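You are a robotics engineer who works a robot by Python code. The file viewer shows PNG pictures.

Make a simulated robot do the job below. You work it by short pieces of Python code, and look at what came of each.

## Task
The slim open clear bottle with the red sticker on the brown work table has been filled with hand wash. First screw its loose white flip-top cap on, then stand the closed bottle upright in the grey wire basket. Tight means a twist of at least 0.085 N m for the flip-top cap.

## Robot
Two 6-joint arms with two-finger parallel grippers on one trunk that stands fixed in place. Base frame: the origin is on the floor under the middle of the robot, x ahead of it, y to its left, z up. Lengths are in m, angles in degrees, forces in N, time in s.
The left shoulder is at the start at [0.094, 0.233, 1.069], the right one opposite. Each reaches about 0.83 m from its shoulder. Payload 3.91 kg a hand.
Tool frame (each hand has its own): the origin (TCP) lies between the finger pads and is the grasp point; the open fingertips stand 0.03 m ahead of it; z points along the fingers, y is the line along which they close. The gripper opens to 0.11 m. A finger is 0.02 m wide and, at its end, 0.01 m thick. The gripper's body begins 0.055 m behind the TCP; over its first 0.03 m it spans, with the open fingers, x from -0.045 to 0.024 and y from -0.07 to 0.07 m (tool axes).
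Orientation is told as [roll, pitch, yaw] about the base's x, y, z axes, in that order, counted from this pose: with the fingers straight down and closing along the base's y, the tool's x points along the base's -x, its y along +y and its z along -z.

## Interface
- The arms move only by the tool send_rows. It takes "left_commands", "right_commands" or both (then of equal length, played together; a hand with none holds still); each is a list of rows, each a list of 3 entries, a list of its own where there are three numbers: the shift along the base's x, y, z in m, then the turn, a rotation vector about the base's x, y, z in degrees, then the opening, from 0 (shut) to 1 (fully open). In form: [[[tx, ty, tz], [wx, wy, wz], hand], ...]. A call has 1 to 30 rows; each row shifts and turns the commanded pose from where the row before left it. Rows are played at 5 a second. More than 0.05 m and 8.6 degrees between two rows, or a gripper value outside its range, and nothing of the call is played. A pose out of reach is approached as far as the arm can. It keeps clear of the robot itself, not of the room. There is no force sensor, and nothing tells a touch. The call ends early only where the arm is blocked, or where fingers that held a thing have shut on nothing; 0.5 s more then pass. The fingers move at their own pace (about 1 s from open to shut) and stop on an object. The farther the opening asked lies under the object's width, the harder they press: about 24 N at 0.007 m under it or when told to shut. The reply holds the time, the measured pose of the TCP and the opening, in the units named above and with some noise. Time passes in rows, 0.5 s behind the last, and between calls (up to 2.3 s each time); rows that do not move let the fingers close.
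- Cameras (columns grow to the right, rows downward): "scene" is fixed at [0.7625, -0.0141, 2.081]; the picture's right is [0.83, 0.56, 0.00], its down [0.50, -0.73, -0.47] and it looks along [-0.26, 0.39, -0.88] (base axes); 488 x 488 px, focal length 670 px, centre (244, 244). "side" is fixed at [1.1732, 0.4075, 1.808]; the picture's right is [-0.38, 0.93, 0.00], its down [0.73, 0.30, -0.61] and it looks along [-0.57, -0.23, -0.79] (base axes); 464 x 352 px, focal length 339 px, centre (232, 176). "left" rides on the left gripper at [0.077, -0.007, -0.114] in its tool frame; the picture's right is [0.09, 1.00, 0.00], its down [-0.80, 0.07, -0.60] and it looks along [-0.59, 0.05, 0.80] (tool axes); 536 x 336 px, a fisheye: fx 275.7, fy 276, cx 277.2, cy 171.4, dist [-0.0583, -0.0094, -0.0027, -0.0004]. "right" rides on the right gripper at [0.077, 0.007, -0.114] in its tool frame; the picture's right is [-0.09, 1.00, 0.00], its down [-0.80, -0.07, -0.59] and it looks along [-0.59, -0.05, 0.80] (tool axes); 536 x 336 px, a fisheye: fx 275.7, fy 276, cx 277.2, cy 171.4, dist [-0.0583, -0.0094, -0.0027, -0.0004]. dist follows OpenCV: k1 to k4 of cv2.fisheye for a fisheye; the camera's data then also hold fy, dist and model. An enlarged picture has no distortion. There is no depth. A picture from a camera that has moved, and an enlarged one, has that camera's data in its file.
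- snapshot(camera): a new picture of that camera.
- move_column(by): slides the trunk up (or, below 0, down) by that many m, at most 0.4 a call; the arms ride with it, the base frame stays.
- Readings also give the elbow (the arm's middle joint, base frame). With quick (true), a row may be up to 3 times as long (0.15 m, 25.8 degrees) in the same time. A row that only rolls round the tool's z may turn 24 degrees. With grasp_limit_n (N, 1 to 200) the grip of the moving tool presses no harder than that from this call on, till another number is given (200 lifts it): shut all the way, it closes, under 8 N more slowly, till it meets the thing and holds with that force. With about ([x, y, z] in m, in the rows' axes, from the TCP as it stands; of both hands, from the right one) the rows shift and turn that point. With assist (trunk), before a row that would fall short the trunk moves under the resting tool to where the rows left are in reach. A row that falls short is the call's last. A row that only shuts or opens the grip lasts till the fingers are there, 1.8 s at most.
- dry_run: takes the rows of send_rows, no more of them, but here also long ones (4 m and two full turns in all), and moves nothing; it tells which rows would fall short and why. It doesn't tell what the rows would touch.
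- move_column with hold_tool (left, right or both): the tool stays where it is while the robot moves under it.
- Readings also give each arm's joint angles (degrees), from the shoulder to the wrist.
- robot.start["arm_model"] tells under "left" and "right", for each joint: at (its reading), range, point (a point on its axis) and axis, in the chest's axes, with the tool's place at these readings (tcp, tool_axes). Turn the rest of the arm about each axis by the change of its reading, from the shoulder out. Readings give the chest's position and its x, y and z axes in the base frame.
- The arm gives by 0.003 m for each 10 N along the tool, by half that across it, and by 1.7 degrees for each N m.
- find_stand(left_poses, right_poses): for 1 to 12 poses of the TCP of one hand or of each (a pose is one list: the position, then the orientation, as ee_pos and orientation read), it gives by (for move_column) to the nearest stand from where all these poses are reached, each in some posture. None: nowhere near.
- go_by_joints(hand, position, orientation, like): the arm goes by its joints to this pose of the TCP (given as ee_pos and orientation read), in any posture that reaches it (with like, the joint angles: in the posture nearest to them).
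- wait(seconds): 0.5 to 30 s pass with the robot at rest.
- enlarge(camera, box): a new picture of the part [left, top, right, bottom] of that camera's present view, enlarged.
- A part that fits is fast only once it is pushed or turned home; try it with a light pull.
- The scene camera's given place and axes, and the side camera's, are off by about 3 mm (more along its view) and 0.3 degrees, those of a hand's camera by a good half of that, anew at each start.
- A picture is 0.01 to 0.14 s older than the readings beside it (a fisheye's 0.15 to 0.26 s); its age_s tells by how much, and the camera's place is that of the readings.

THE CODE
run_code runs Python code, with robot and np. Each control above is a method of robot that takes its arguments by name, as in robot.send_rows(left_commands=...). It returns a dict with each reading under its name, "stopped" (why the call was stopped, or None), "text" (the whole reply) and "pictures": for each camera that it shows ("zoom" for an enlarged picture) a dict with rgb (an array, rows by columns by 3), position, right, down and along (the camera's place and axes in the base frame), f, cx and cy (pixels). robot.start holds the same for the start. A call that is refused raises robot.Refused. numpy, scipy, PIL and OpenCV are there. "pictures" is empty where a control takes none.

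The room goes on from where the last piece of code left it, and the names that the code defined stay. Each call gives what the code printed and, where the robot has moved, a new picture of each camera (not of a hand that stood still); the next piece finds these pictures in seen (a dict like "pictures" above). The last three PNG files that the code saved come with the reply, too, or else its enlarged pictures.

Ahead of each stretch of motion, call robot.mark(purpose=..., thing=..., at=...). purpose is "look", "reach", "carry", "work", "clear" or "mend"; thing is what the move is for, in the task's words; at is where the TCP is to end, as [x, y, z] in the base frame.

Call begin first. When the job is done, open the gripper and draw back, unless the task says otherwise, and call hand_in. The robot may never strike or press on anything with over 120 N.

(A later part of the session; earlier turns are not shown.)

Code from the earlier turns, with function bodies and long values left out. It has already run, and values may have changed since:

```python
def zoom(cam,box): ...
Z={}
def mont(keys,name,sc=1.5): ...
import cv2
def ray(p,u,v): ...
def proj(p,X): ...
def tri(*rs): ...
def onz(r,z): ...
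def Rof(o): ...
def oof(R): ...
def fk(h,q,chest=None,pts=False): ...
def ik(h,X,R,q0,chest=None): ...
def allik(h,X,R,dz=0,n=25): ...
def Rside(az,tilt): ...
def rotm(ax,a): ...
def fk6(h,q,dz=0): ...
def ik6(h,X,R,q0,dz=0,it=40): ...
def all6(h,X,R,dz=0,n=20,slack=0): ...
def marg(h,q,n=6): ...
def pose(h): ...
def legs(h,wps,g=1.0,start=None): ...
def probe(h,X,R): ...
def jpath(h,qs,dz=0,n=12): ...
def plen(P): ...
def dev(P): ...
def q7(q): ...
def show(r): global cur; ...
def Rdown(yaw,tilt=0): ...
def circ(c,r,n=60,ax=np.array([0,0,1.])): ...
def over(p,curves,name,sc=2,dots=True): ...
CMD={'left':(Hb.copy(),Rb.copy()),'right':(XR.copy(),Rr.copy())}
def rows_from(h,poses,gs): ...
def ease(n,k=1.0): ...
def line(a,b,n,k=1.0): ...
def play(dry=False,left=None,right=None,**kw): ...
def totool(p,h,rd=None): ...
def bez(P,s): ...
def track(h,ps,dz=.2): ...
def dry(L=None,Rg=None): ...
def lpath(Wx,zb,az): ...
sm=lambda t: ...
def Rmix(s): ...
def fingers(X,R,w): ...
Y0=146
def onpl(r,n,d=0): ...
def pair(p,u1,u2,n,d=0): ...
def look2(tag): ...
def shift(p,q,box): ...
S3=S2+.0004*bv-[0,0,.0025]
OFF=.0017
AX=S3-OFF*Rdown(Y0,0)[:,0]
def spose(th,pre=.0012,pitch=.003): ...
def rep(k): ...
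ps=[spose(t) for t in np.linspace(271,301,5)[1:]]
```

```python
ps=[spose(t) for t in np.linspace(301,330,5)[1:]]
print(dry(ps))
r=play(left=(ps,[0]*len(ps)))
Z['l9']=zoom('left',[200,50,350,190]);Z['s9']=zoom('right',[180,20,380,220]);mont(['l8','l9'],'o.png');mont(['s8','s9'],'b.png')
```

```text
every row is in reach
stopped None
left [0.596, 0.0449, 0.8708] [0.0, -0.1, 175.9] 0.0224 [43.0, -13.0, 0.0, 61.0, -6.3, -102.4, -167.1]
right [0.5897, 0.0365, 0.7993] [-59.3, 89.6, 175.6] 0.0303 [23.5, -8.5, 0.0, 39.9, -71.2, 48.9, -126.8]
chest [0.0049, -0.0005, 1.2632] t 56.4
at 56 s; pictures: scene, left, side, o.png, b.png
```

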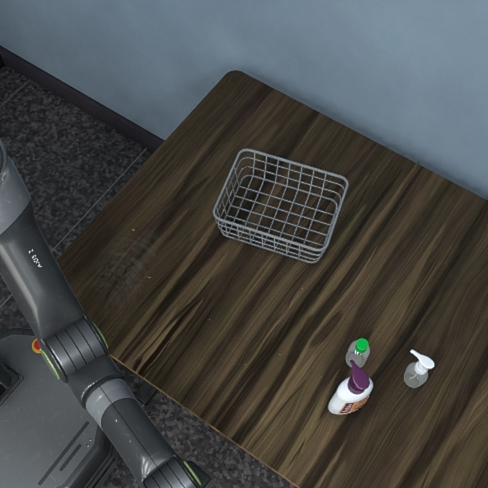

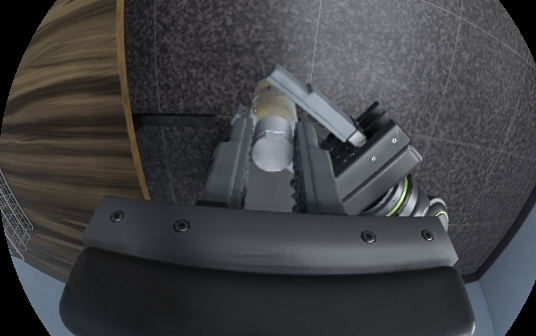

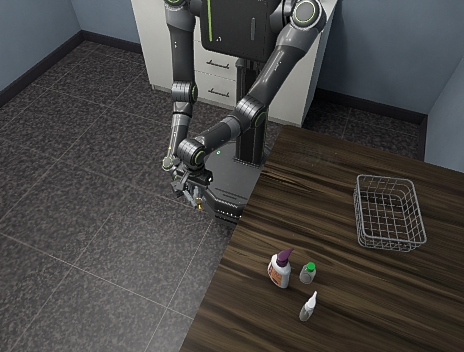

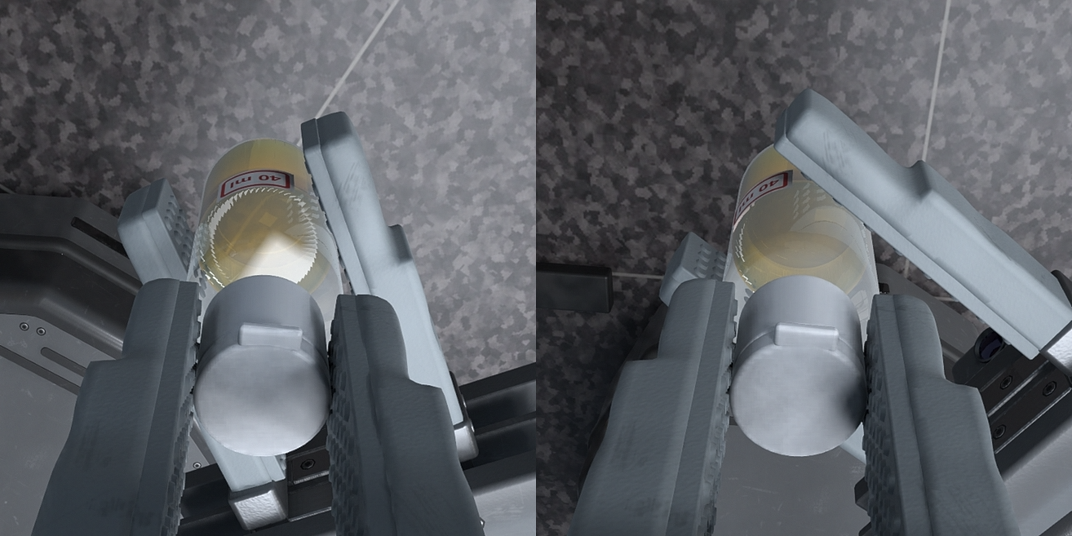

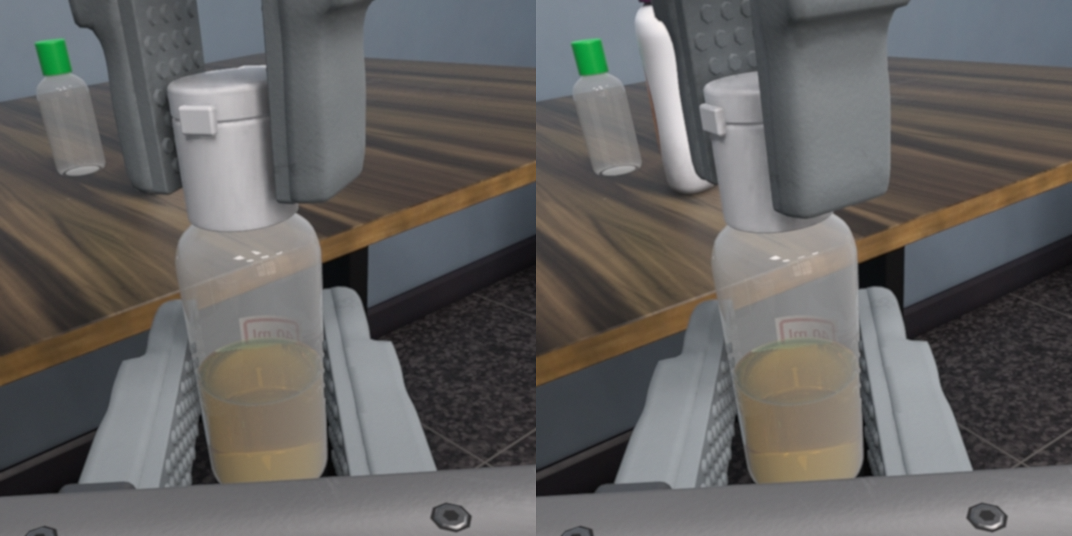

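```python
Zc=CMD['left'][0][2]+.0008
P0=np.r_[AX[:2],Zc];Y1=Y0-330+180
ya=Y0-330+np.cumsum([8,20,23.5,23.5,23.5,23.5,23.5,22.5,12])
ps=[CMD['left']]+[(P0,Rdown(y,0)) for y in ya]+[(P0,Rdown(Y1,0))]*2
gs=[.38]*(len(ps)-1)+[0]
print(ya[-1],Y1)
robot.mark(purpose='work',thing='white flip-top cap',at=P0.tolist())
r=play(left=(ps,gs))
Z['l10']=zoom('left',[200,50,350,190]);Z['s10']=zoom('right',[180,20,380,220])
def spose2(th): return P0-np.array([0,0,.0004*min(1,th/15)+.003*th/360]),Rdown(Y1-th,0)
if .021<r['left_width']<.0235:
    ps=[spose2(t) for t in np.linspace(0,32,5)[1:]]
    r=play(left=(ps,[0]*len(ps)))
Z['l11']=zoom('left',[200,50,350,190]);Z['s11']=zoom('right',[180,20,380,220]);mont(['l10','l11'],'o.png');mont(['s10','s11'],'b.png')
```

```text
-4.0 -4
stopped None
left [0.5948, 0.0446, 0.8717] [-0.1, 0.1, -4.0] 0.0224 [42.7, -13.2, 0.0, 61.4, -6.5, -102.5, 12.9]
right [0.5903, 0.0371, 0.8009] [-66.5, 89.6, 168.2] 0.0303 [23.4, -8.5, 0.0, 40.1, -71.2, 49.0, -126.9]
chest [0.0047, -0.0005, 1.2632] t 60.7
stopped None
left [0.5967, 0.044, 0.8712] [0.0, 0.1, -36.0] 0.0224 [42.8, -13.2, 0.0, 61.2, -6.5, -102.5, -19.1]
right [0.5904, 0.0372, 0.8005] [-49.1, 89.7, -174.2] 0.0303 [23.5, -8.5, 0.0, 40.0, -71.3, 48.9, -126.8]
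chest [0.0048, -0.0005, 1.2632] t 61.9
at 62 s; pictures: scene, right, left, side, o.png, b.png
```

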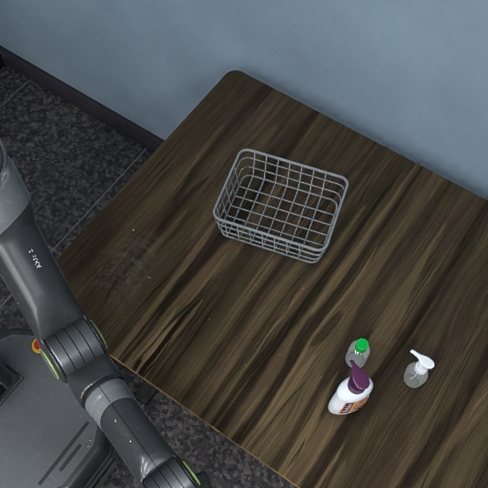

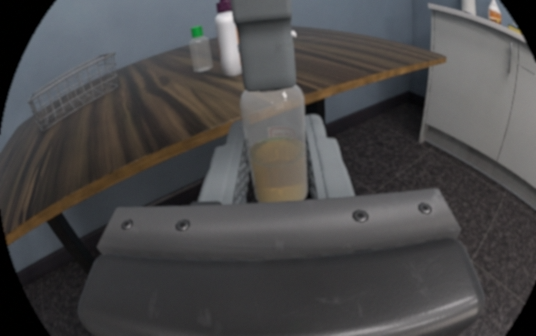

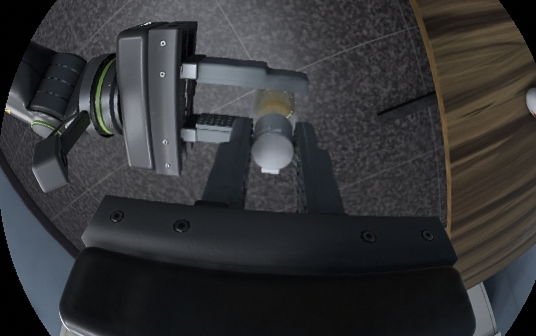

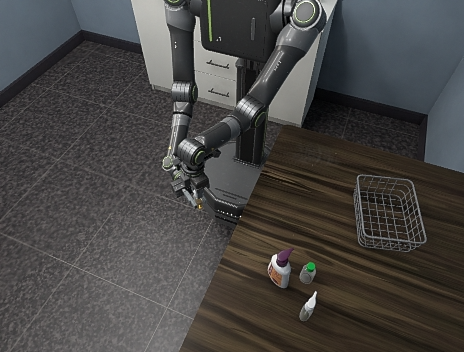

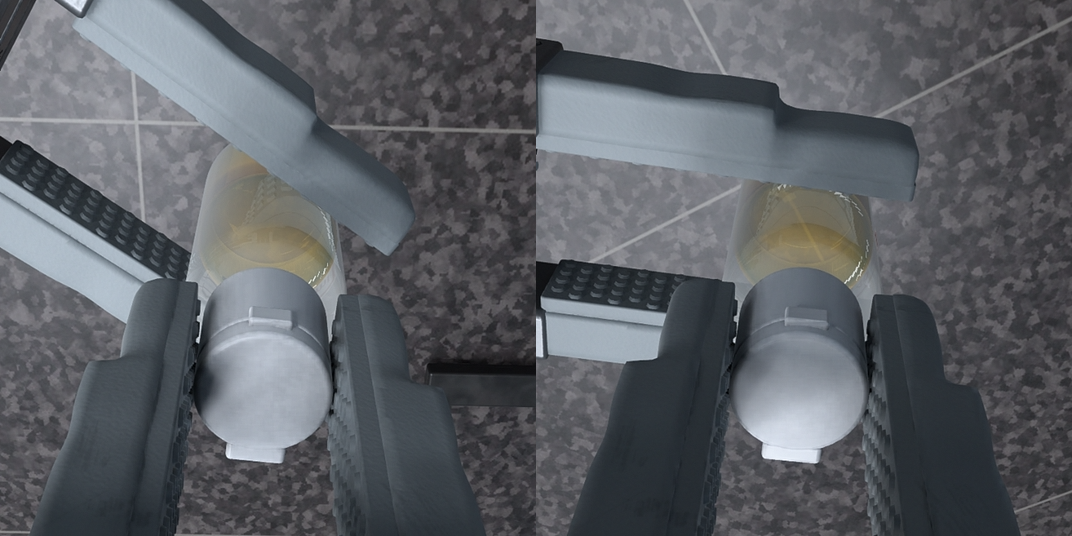

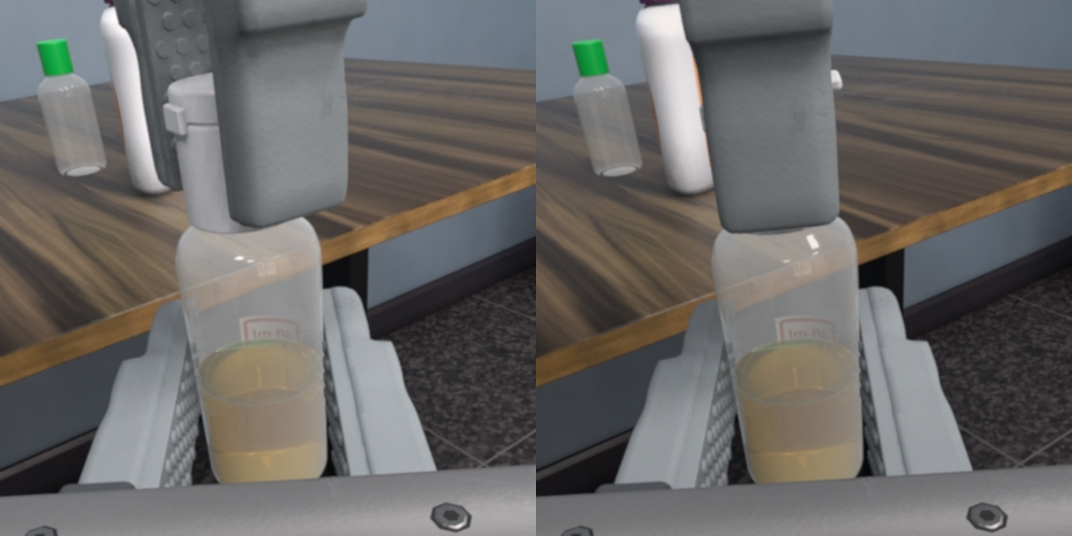

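```python
ps=[spose2(t) for t in np.linspace(32,57,5)[1:]]
r=play(left=(ps,[0]*len(ps)))
Z['l12']=zoom('left',[200,50,350,190]);Z['s12']=zoom('right',[180,20,380,220]);mont(['l11','l12'],'o.png');mont(['s11','s12'],'b.png')
```

```text
stopped None
left [0.5966, 0.0442, 0.8713] [-0.1, -0.1, -60.8] 0.0224 [42.7, -13.1, 0.0, 61.4, -6.4, -102.4, -43.9]
right [0.5907, 0.0373, 0.8008] [-14.0, 89.8, -138.9] 0.0303 [23.5, -8.5, 0.0, 40.1, -71.5, 48.9, -126.8]
chest [0.0049, -0.0006, 1.2632] t 63.0
at 63 s; pictures: scene, right, left, side, o.png, b.png
```

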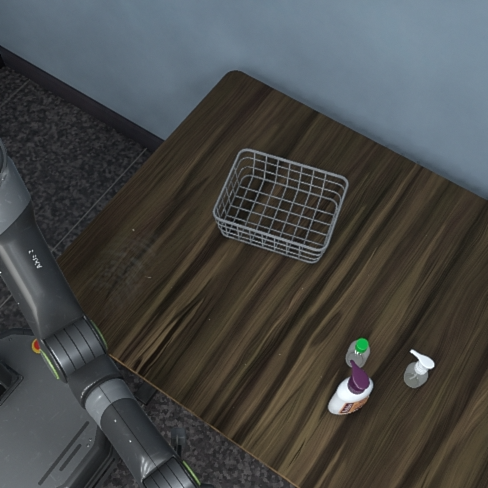

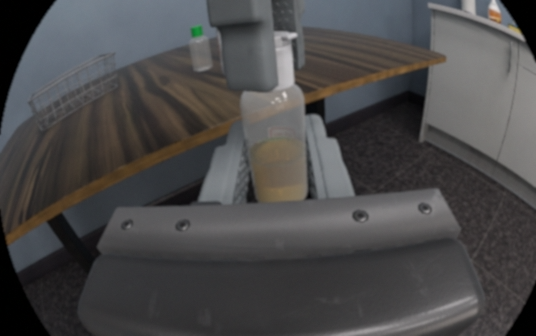

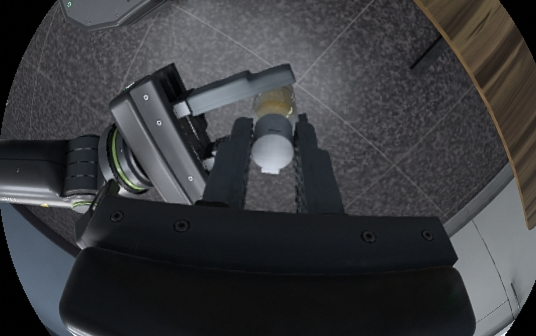

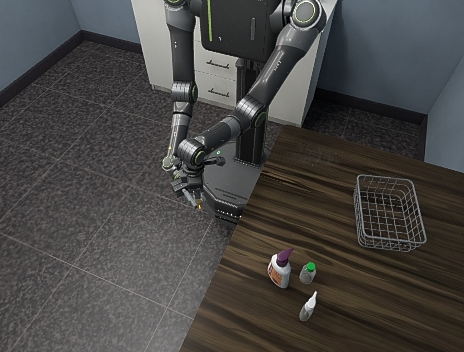

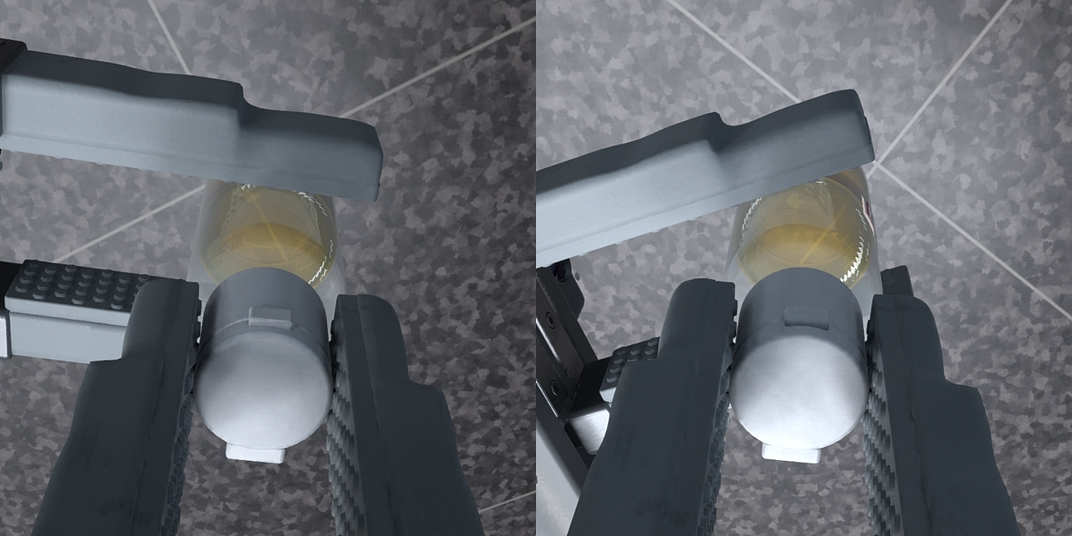

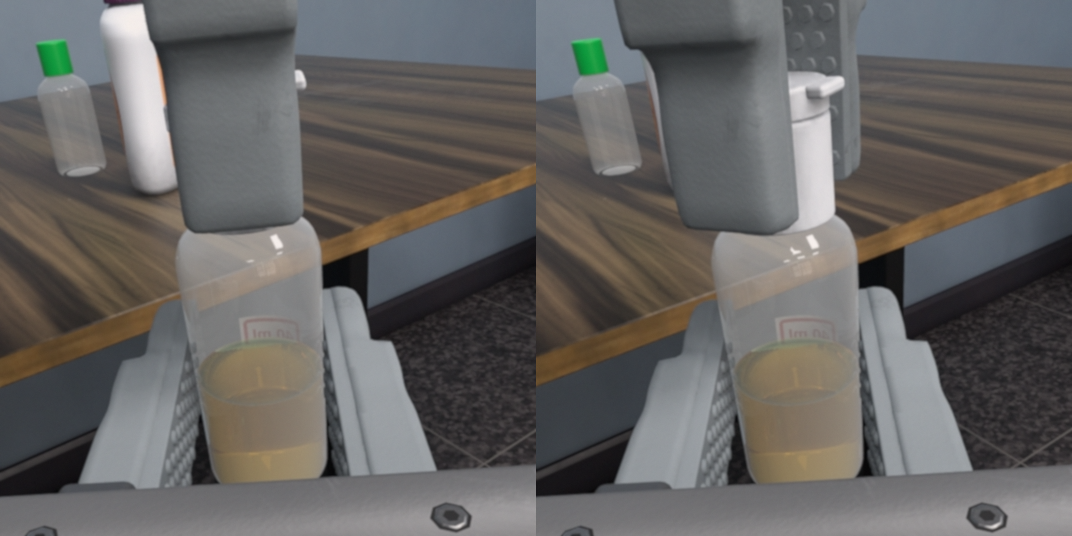

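```python
ps=[spose2(t) for t in np.linspace(57,85,5)[1:]]
r=play(left=(ps,[0]*len(ps)))
Z['l13']=zoom('left',[200,50,350,190]);Z['s13']=zoom('right',[180,20,380,220]);mont(['l12','l13'],'o.png');mont(['s12','s13'],'b.png')
for k in range(7,14): print(k,'bg',shift(Z['r1'],Z['s%d'%k],(60,70,150,200)),'sticker',shift(Z['r1'],Z['s%d'%k],(470,620,610,680)))
```

```text
stopped None
left [0.5957, 0.0457, 0.87] [-0.1, -0.1, -89.1] 0.0224 [42.6, -13.2, 0.0, 61.3, -6.4, -102.3, -72.2]
right [0.5893, 0.037, 0.7994] [-23.8, 89.7, -148.9] 0.0303 [23.5, -8.5, 0.0, 40.0, -71.4, 48.8, -126.8]
chest [0.0049, -0.0006, 1.2632] t 64.1
7 bg (-1.8, -2.4, 0.99) sticker (-0.1, -0.3, 0.96)
8 bg (-3.3, -0.9, 0.99) sticker (-0.1, -0.3, 0.95)
9 bg (-2.6, -1.3, 0.99) sticker (-0.1, -0.3, 0.95)
10 bg (0.0, -0.5, 1.0) sticker (-0.2, -0.4, 0.94)
11 bg (-0.9, 0.4, 0.99) sticker (-0.2, -0.4, 0.95)
12 bg (-2.2, -2.0, 1.0) sticker (-0.1, -0.5, 0.95)
13 bg (-4.0, -2.2, 0.73) sticker (-0.2, -0.6, 0.95)
at 64 s; pictures: scene, right, left, side, o.png, b.png
```

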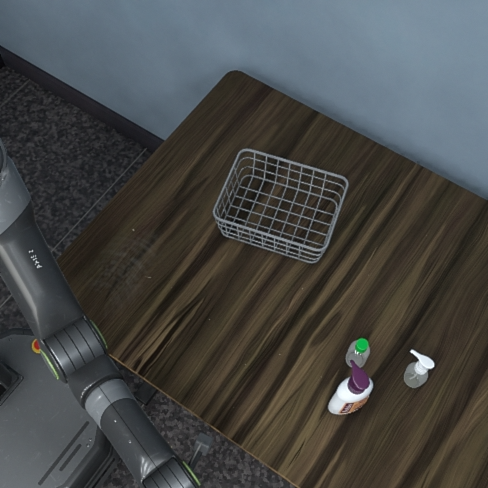

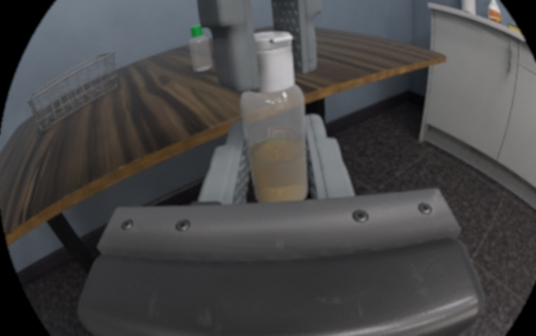

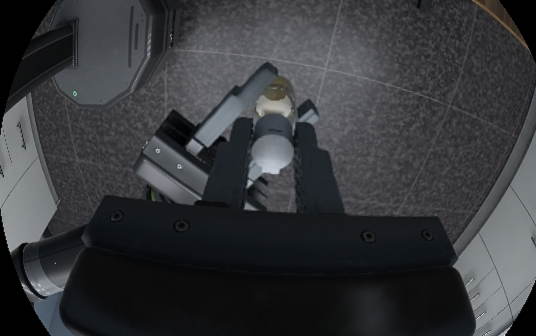

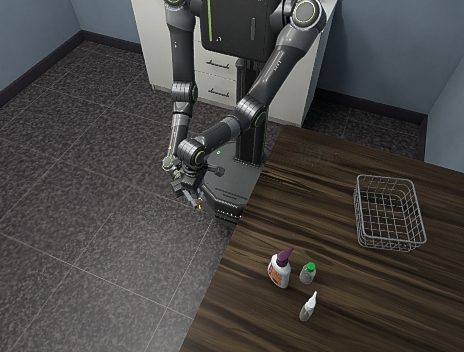

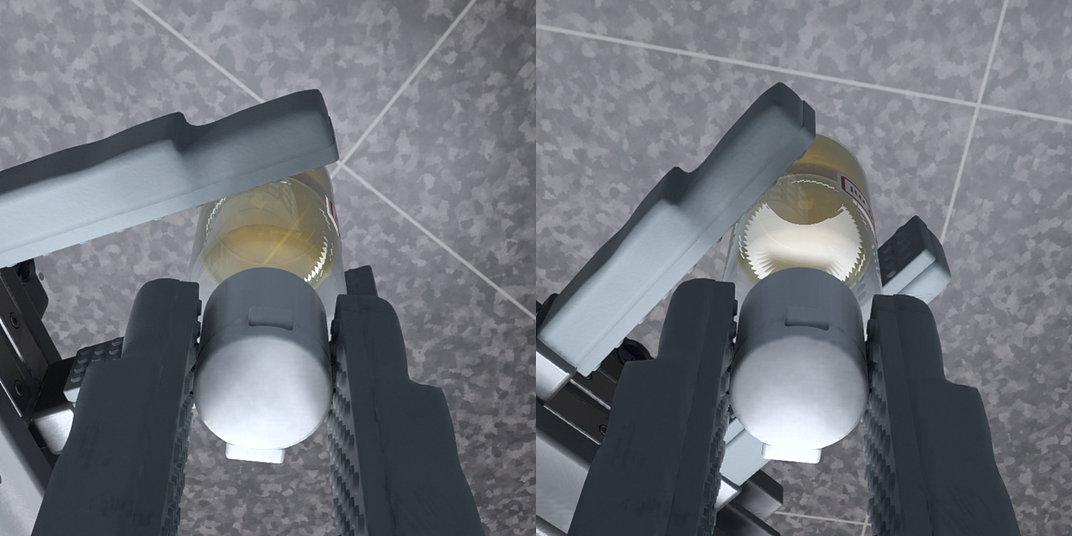

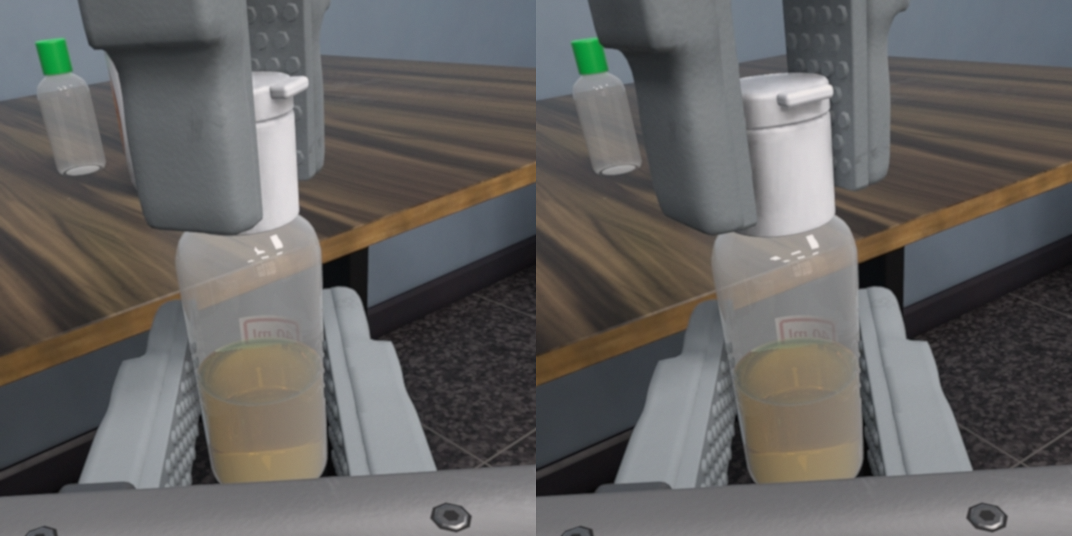

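```python
ps=[spose2(t) for t in np.linspace(85,112,5)[1:]]
r=play(left=(ps,[0]*len(ps)))
Z['l14']=zoom('left',[200,50,350,190]);Z['s14']=zoom('right',[180,20,380,220]);mont(['l13','l14'],'o.png');mont(['s13','s14'],'b.png')
Z['r14']=zoom('right',[208,0,328,120]);over(Z['r14'],[],'k.png')
for k in (14,): print(k,'bg',shift(Z['r1'],Z['s%d'%k],(60,70,150,200)),'sticker',shift(Z['r1'],Z['s%d'%k],(470,620,610,680)))
```

```text
stopped None
left [0.5956, 0.0456, 0.8698] [0.1, -0.1, -115.7] 0.0224 [42.6, -13.2, 0.0, 61.4, -6.4, -102.3, -98.9]
right [0.5893, 0.0369, 0.7994] [-31.9, 89.7, -157.0] 0.0303 [23.4, -8.5, 0.0, 40.2, -71.3, 48.6, -126.9]
chest [0.0049, -0.0006, 1.2632] t 65.2
14 bg (-8.1, -2.0, 0.94) sticker (-0.2, -0.5, 0.95)
at 65 s; pictures: scene, right, left, side, o.png, b.png, k.png
```

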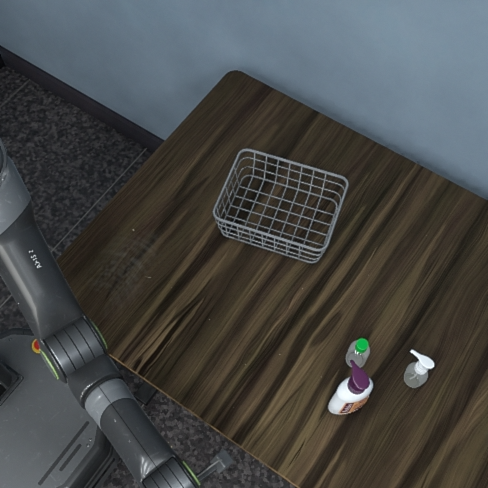

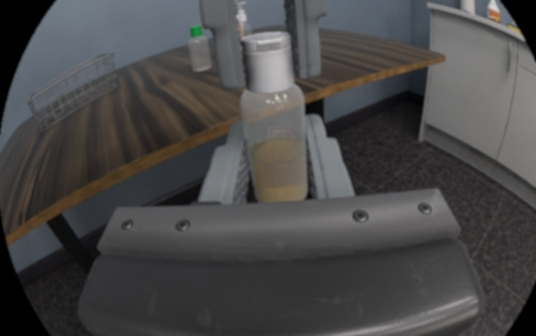

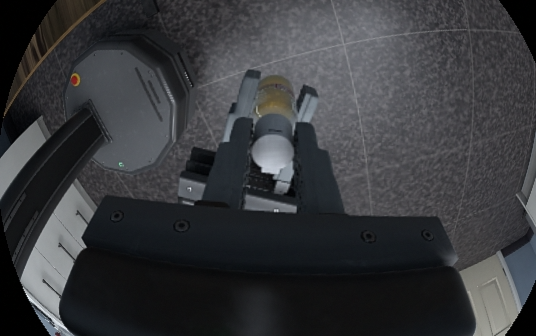

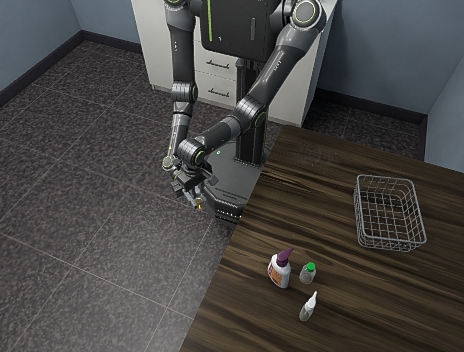

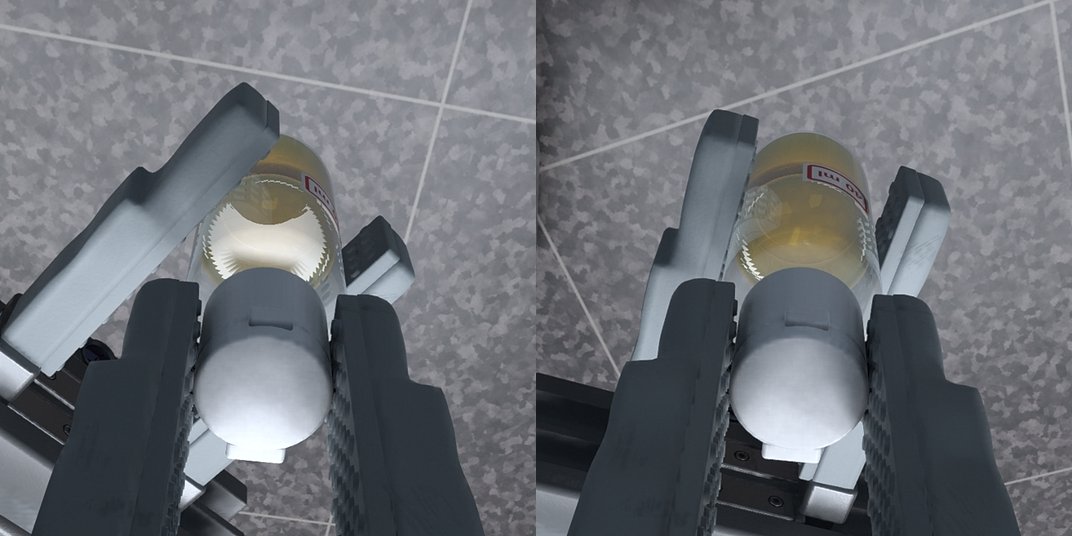

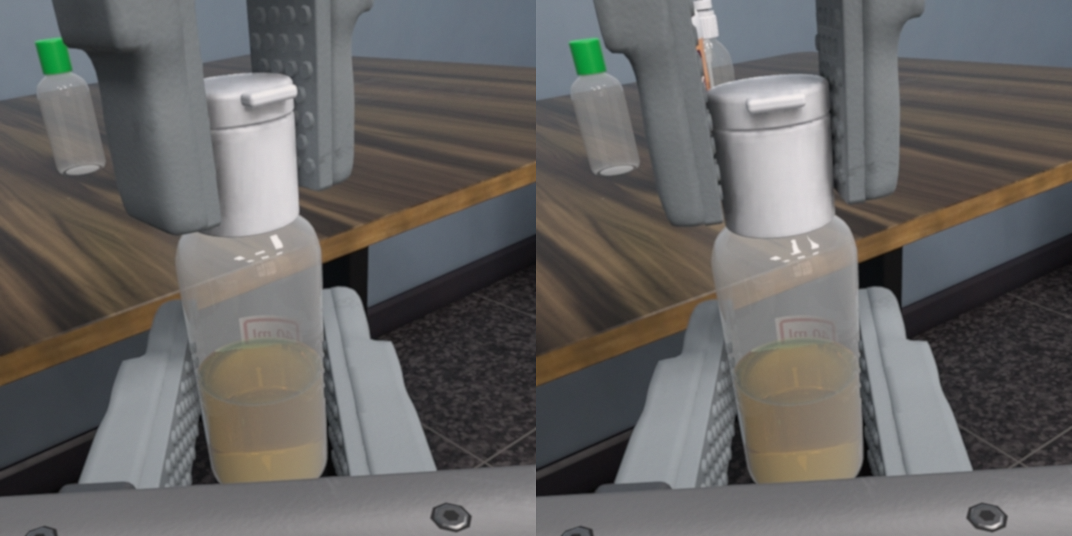

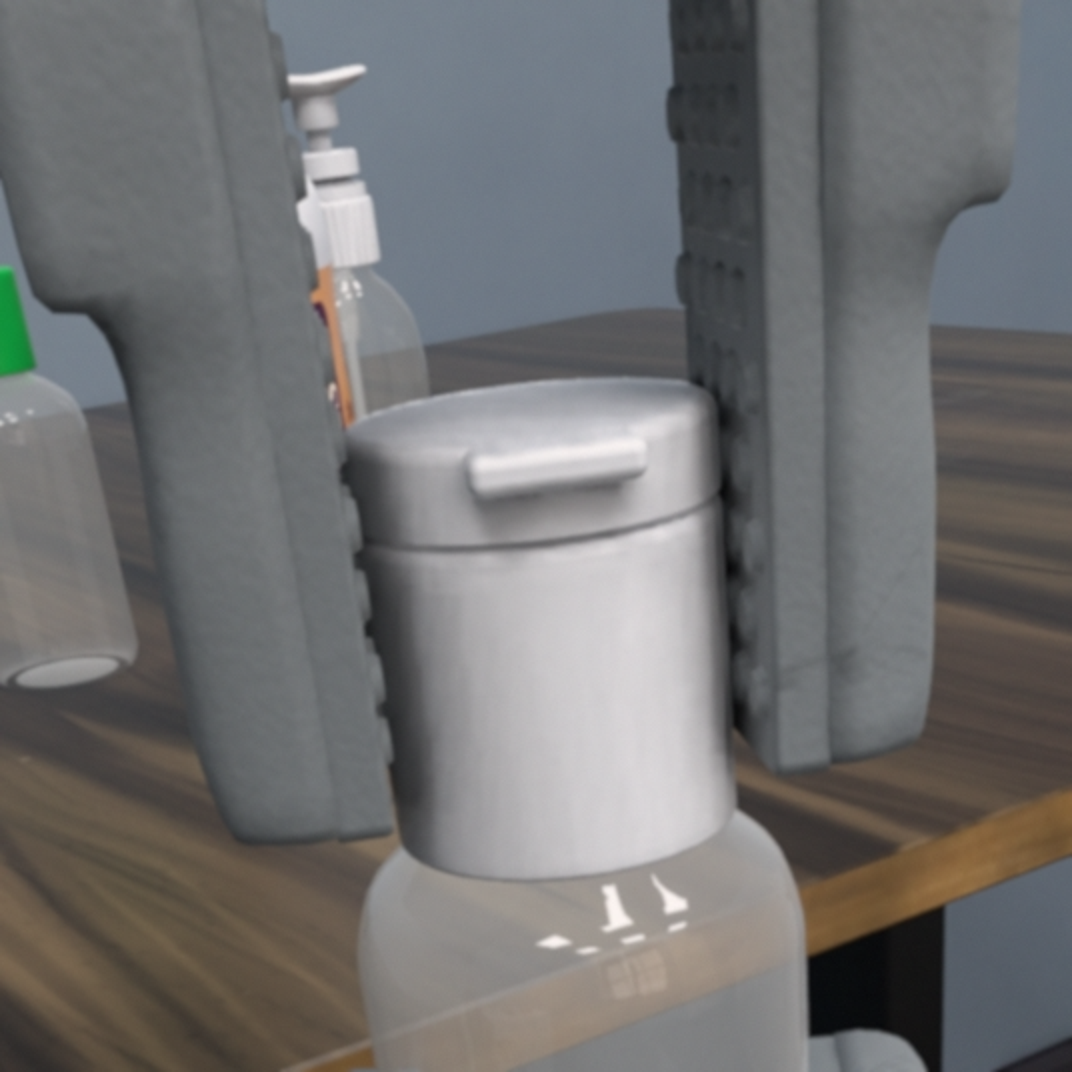

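```python
Pz=CMD['left'][0]
ps=[(Pz,Rdown(Y1-t,0)) for t in (116,120,124)]
r=play(left=(ps,[0]*len(ps)))
Z['l15']=zoom('left',[200,50,350,190]);Z['s15']=zoom('right',[180,20,380,220]);mont(['l14','l15'],'o.png');mont(['s14','s15'],'b.png')
Z['r15']=zoom('right',[208,0,328,120]);over(Z['r15'],[],'k.png')
for k in (15,): print(k,'bg',shift(Z['r1'],Z['s%d'%k],(60,70,150,200)),'sticker',shift(Z['r1'],Z['s%d'%k],(470,620,610,680)),Z['s15']['f'])
```

```text
stopped None
left [0.5958, 0.0456, 0.8697] [-0.2, -0.2, -128.0] 0.0224 [42.8, -13.1, 0.0, 61.0, -6.3, -102.4, -110.9]
right [0.5893, 0.037, 0.7995] [-55.8, 89.6, 178.8] 0.0303 [23.3, -8.6, 0.0, 40.2, -71.2, 48.6, -126.9]
chest [0.0048, -0.0005, 1.2632] t 66.1
15 bg (-8.7, 0.0, 0.83) sticker (-0.2, -0.5, 0.93) 604.2
at 66 s; pictures: scene, right, left, side, o.png, b.png, k.png
```

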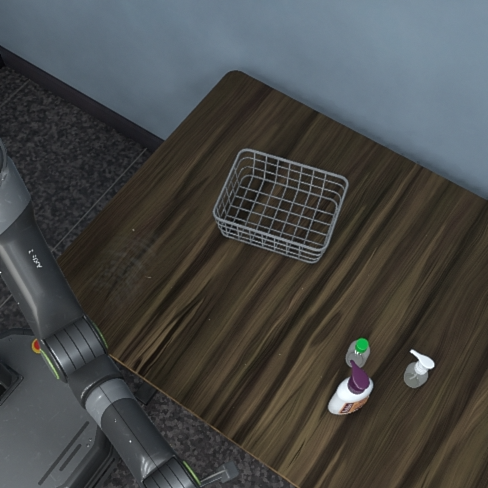

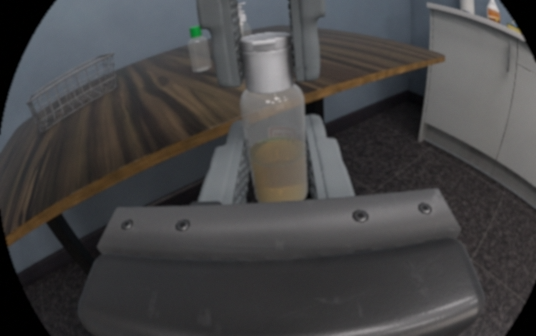

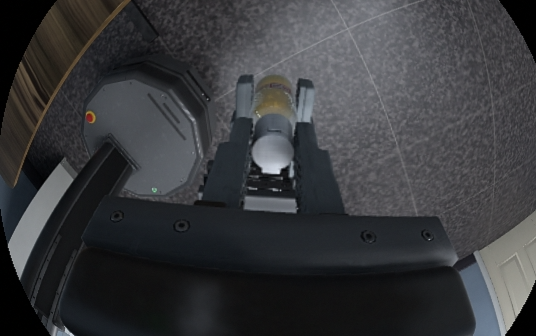

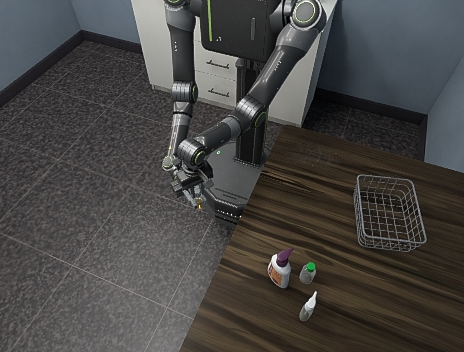

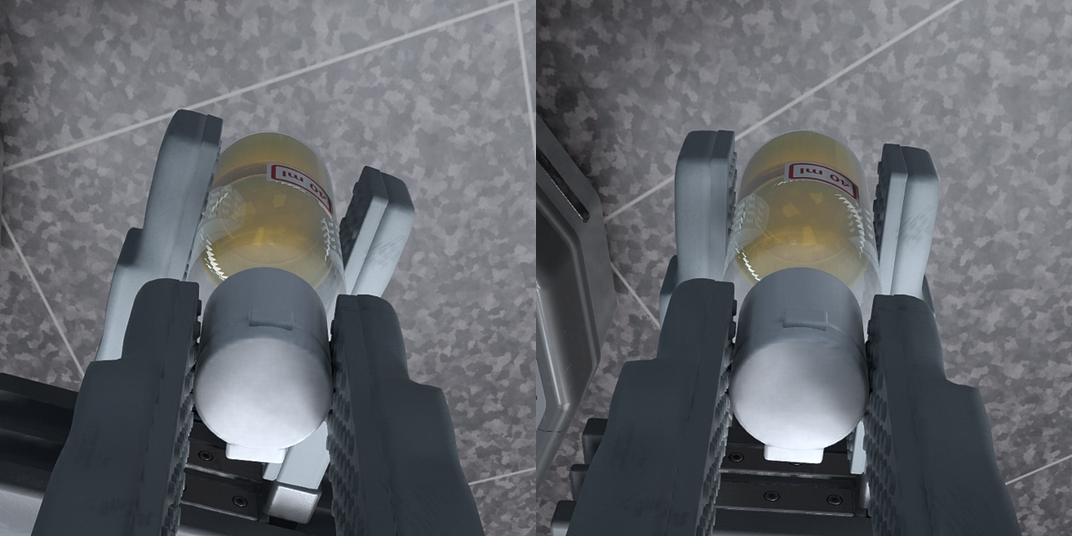

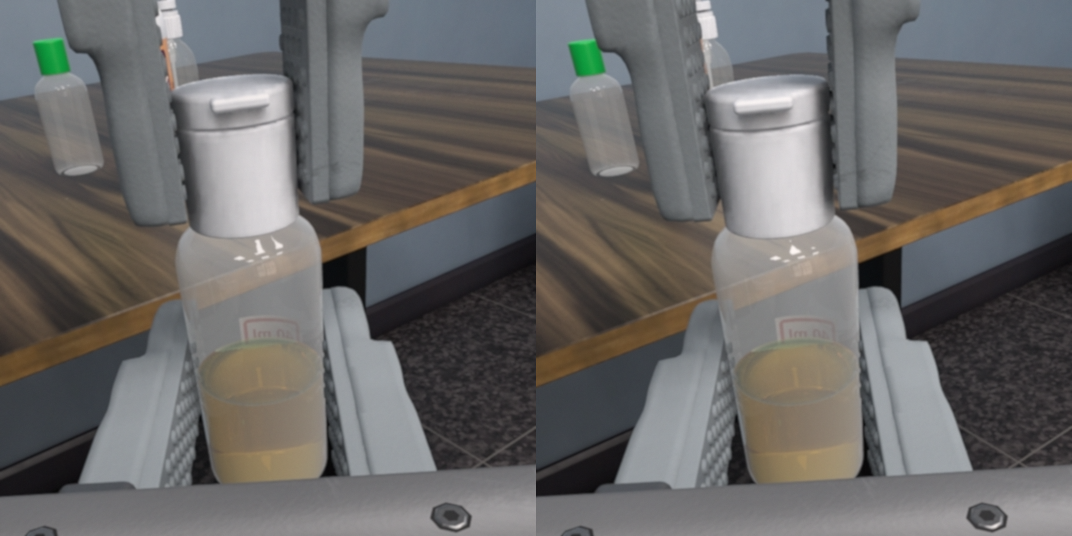

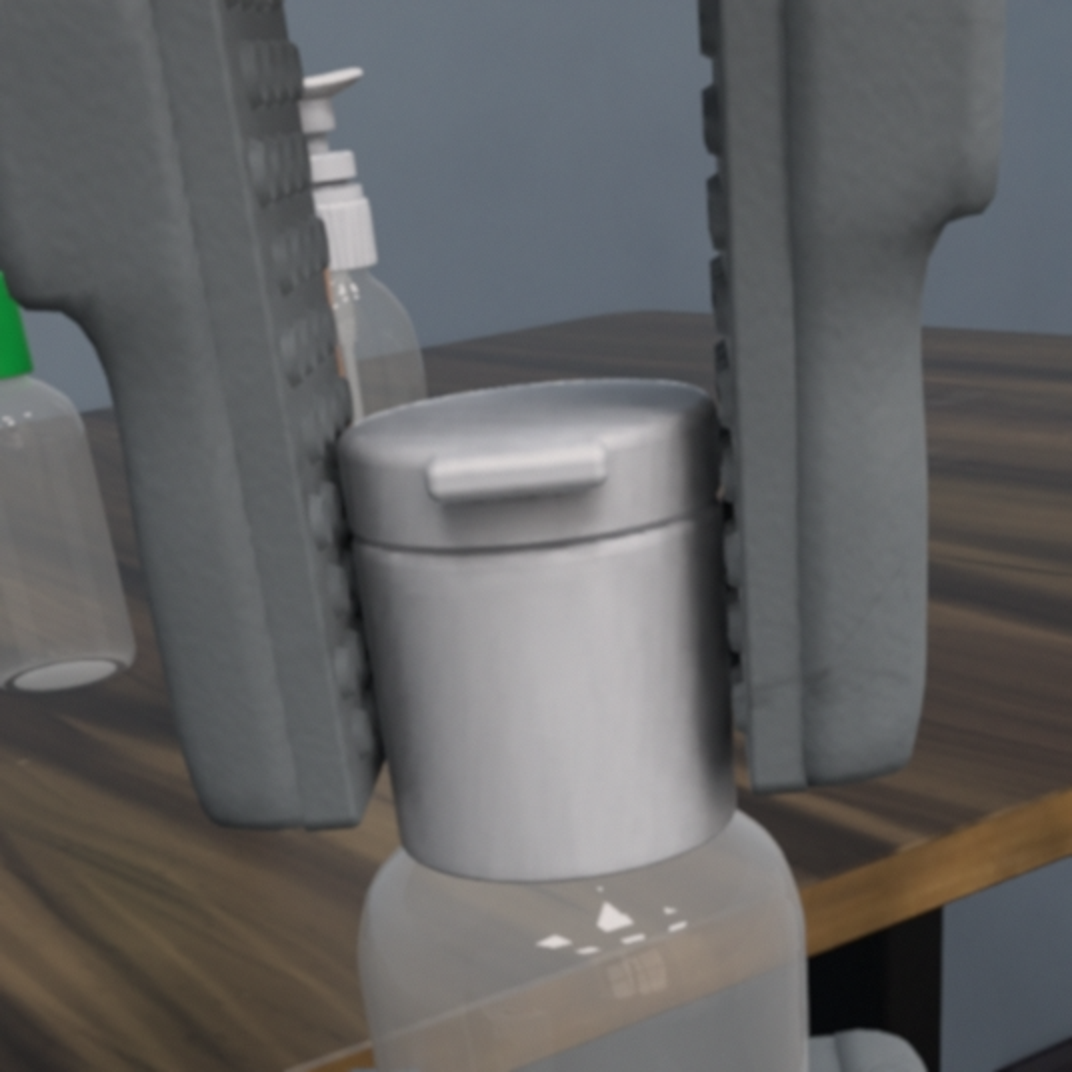

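```python
ps=[(Pz,Rdown(Y1-t,0)) for t in (127,130)]
r=play(left=(ps,[0]*len(ps)))
Z['l16']=zoom('left',[200,50,350,190]);Z['s16']=zoom('right',[180,20,380,220]);mont(['l15','l16'],'o.png')
Z['r16']=zoom('right',[208,0,328,120]);mont(['r15','r16'],'b.png')
print('tab',shift(Z['r14'],Z['r15'],(455,425,665,515)),shift(Z['r15'],Z['r16'],(415,430,620,515)))
for k in range(7,17): print(k,'leg',shift(Z['r1'],Z['s%d'%k],(690,420,900,560)),'sticker',shift(Z['r1'],Z['s%d'%k],(470,620,610,680)))
```

```text
stopped None
left [0.5956, 0.0457, 0.8696] [-0.2, 0.2, -133.7] 0.0224 [42.6, -13.3, 0.0, 61.2, -6.9, -102.3, -116.8]
right [0.5892, 0.037, 0.7995] [-57.0, 89.7, 177.6] 0.0303 [23.4, -8.5, 0.0, 40.1, -71.2, 48.7, -126.9]
chest [0.0049, -0.0005, 1.2632] t 66.7
tab (-38.7, 6.4, 0.98) (-0.2, 0.6, 0.99)
7 leg (-1.0, -4.2, 0.99) sticker (-0.1, -0.3, 0.96)
8 leg (-1.8, -4.2, 0.99) sticker (-0.1, -0.3, 0.95)
9 leg (-1.1, -4.0, 0.99) sticker (-0.1, -0.3, 0.95)
10 leg (-1.4, -0.2, 1.0) sticker (-0.2, -0.4, 0.94)
11 leg (-1.4, -0.3, 1.0) sticker (-0.2, -0.4, 0.95)
12 leg (-1.4, -3.3, 0.99) sticker (-0.1, -0.5, 0.95)
13 leg (-1.5, -3.9, 1.0) sticker (-0.2, -0.6, 0.95)
14 leg (-5.0, -3.5, 0.99) sticker (-0.2, -0.5, 0.95)
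15 leg (-6.3, -2.8, 0.99) sticker (-0.2, -0.5, 0.93)
16 leg (-5.8, -1.7, 1.0) sticker (-0.1, -0.5, 0.93)
at 67 s; pictures: scene, left, side, o.png, b.png
```

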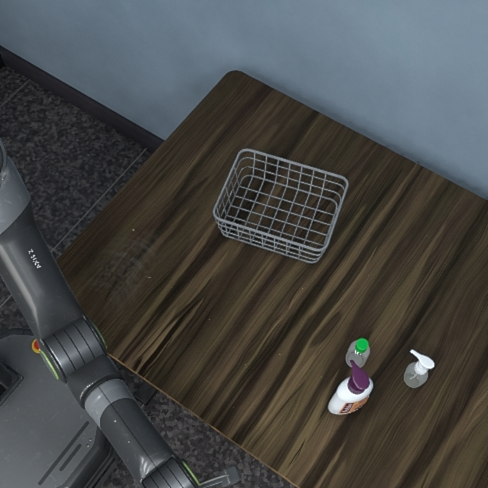

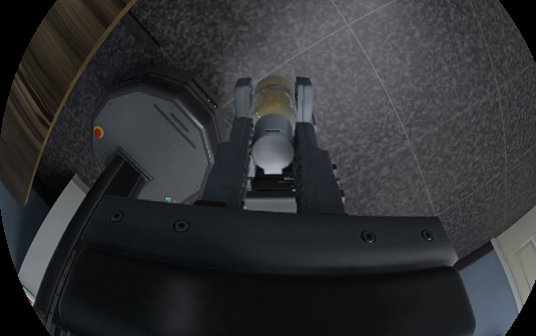

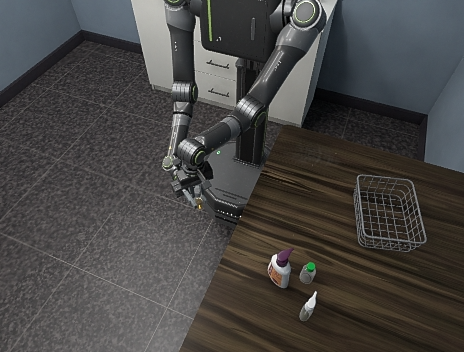

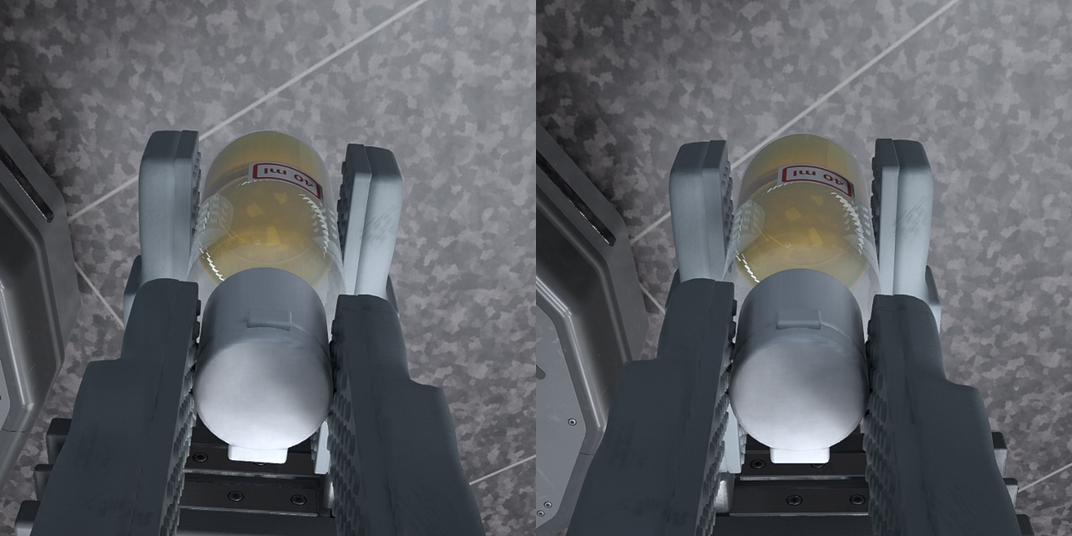

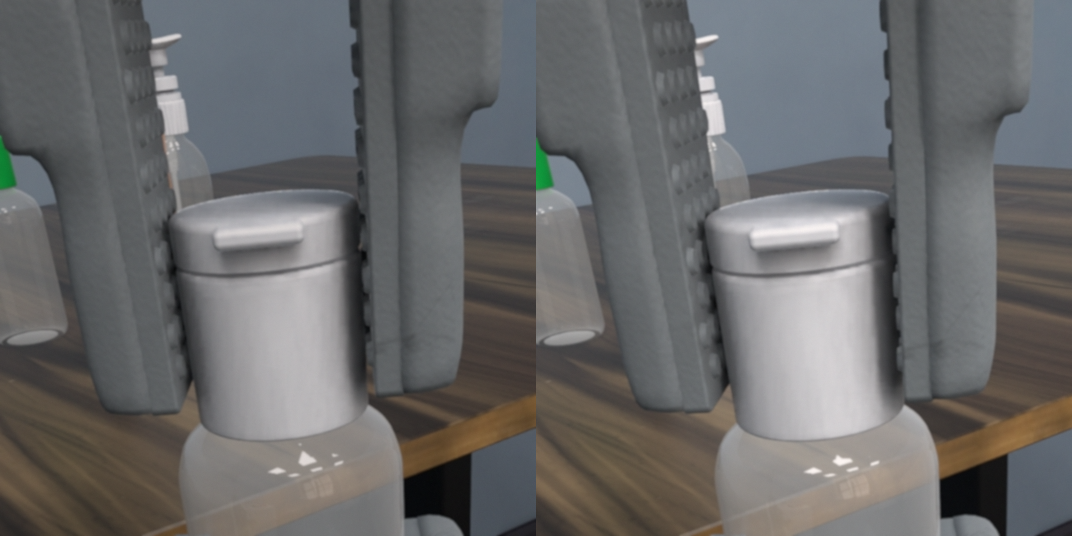

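```python
LT=totool(Z['l16'],'left');LT['position']=np.array([.077,-.007,-.114])
def floorpts(uv,X,R):
    p=dict(LT);p['position']=X+R@LT['position']
    for k in ('right','down','along'): p[k]=R@LT[k]
    return np.array([onz(ray(p,*q),0)[:2] for q in uv])
sift=cv2.SIFT_create(contrastThreshold=.005)
mask=np.full((536,536),255,np.uint8);mask[90:,95:440]=0;mask[350:]=0
def lag(a,pa,b,pb):
    g=lambda k:cv2.cvtColor(Z[k]['rgb'],cv2.COLOR_RGB2GRAY)
    k1,d1=sift.detectAndCompute(g(a),mask);k2,d2=sift.detectAndCompute(g(b),mask)
    m=[x for x,y in cv2.BFMatcher().knnMatch(d1,d2,2) if x.distance<.7*y.distance]
    A=floorpts([k1[x.queryIdx].pt for x in m],*pa);B_=floorpts([k2[x.trainIdx].pt for x in m],*pb)
    M,inl=cv2.estimateAffinePartial2D(B_*1000,A*1000,ransacReprojThreshold=2)
    return round(float(np.degrees(np.arctan2(M[1,0],M[0,0]))),3),int(inl.sum())
for k,p in [('l8',spose(301)),('l13',spose2(85)),('l14',spose2(112)),('l15',(Pz,Rdown(Y1-124))),('l16',(Pz,Rdown(Y1-130)))]: print(k,lag('l7',spose(271),k,p))
Z['ks2']=zoom('scene',[242,172,322,252]);Z['kd2']=zoom('side',[348,184,424,242])
over(Z['ks2'],[],'o.png');over(Z['kd2'],[],'k.png')
```

```text
l8 (-0.473, 134)
l13 (-0.823, 94)
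l14 (-0.781, 818)
l15 (-2.0, 836)
l16 (-1.085, 590)
at 67 s; pictures: o.png, k.png
```

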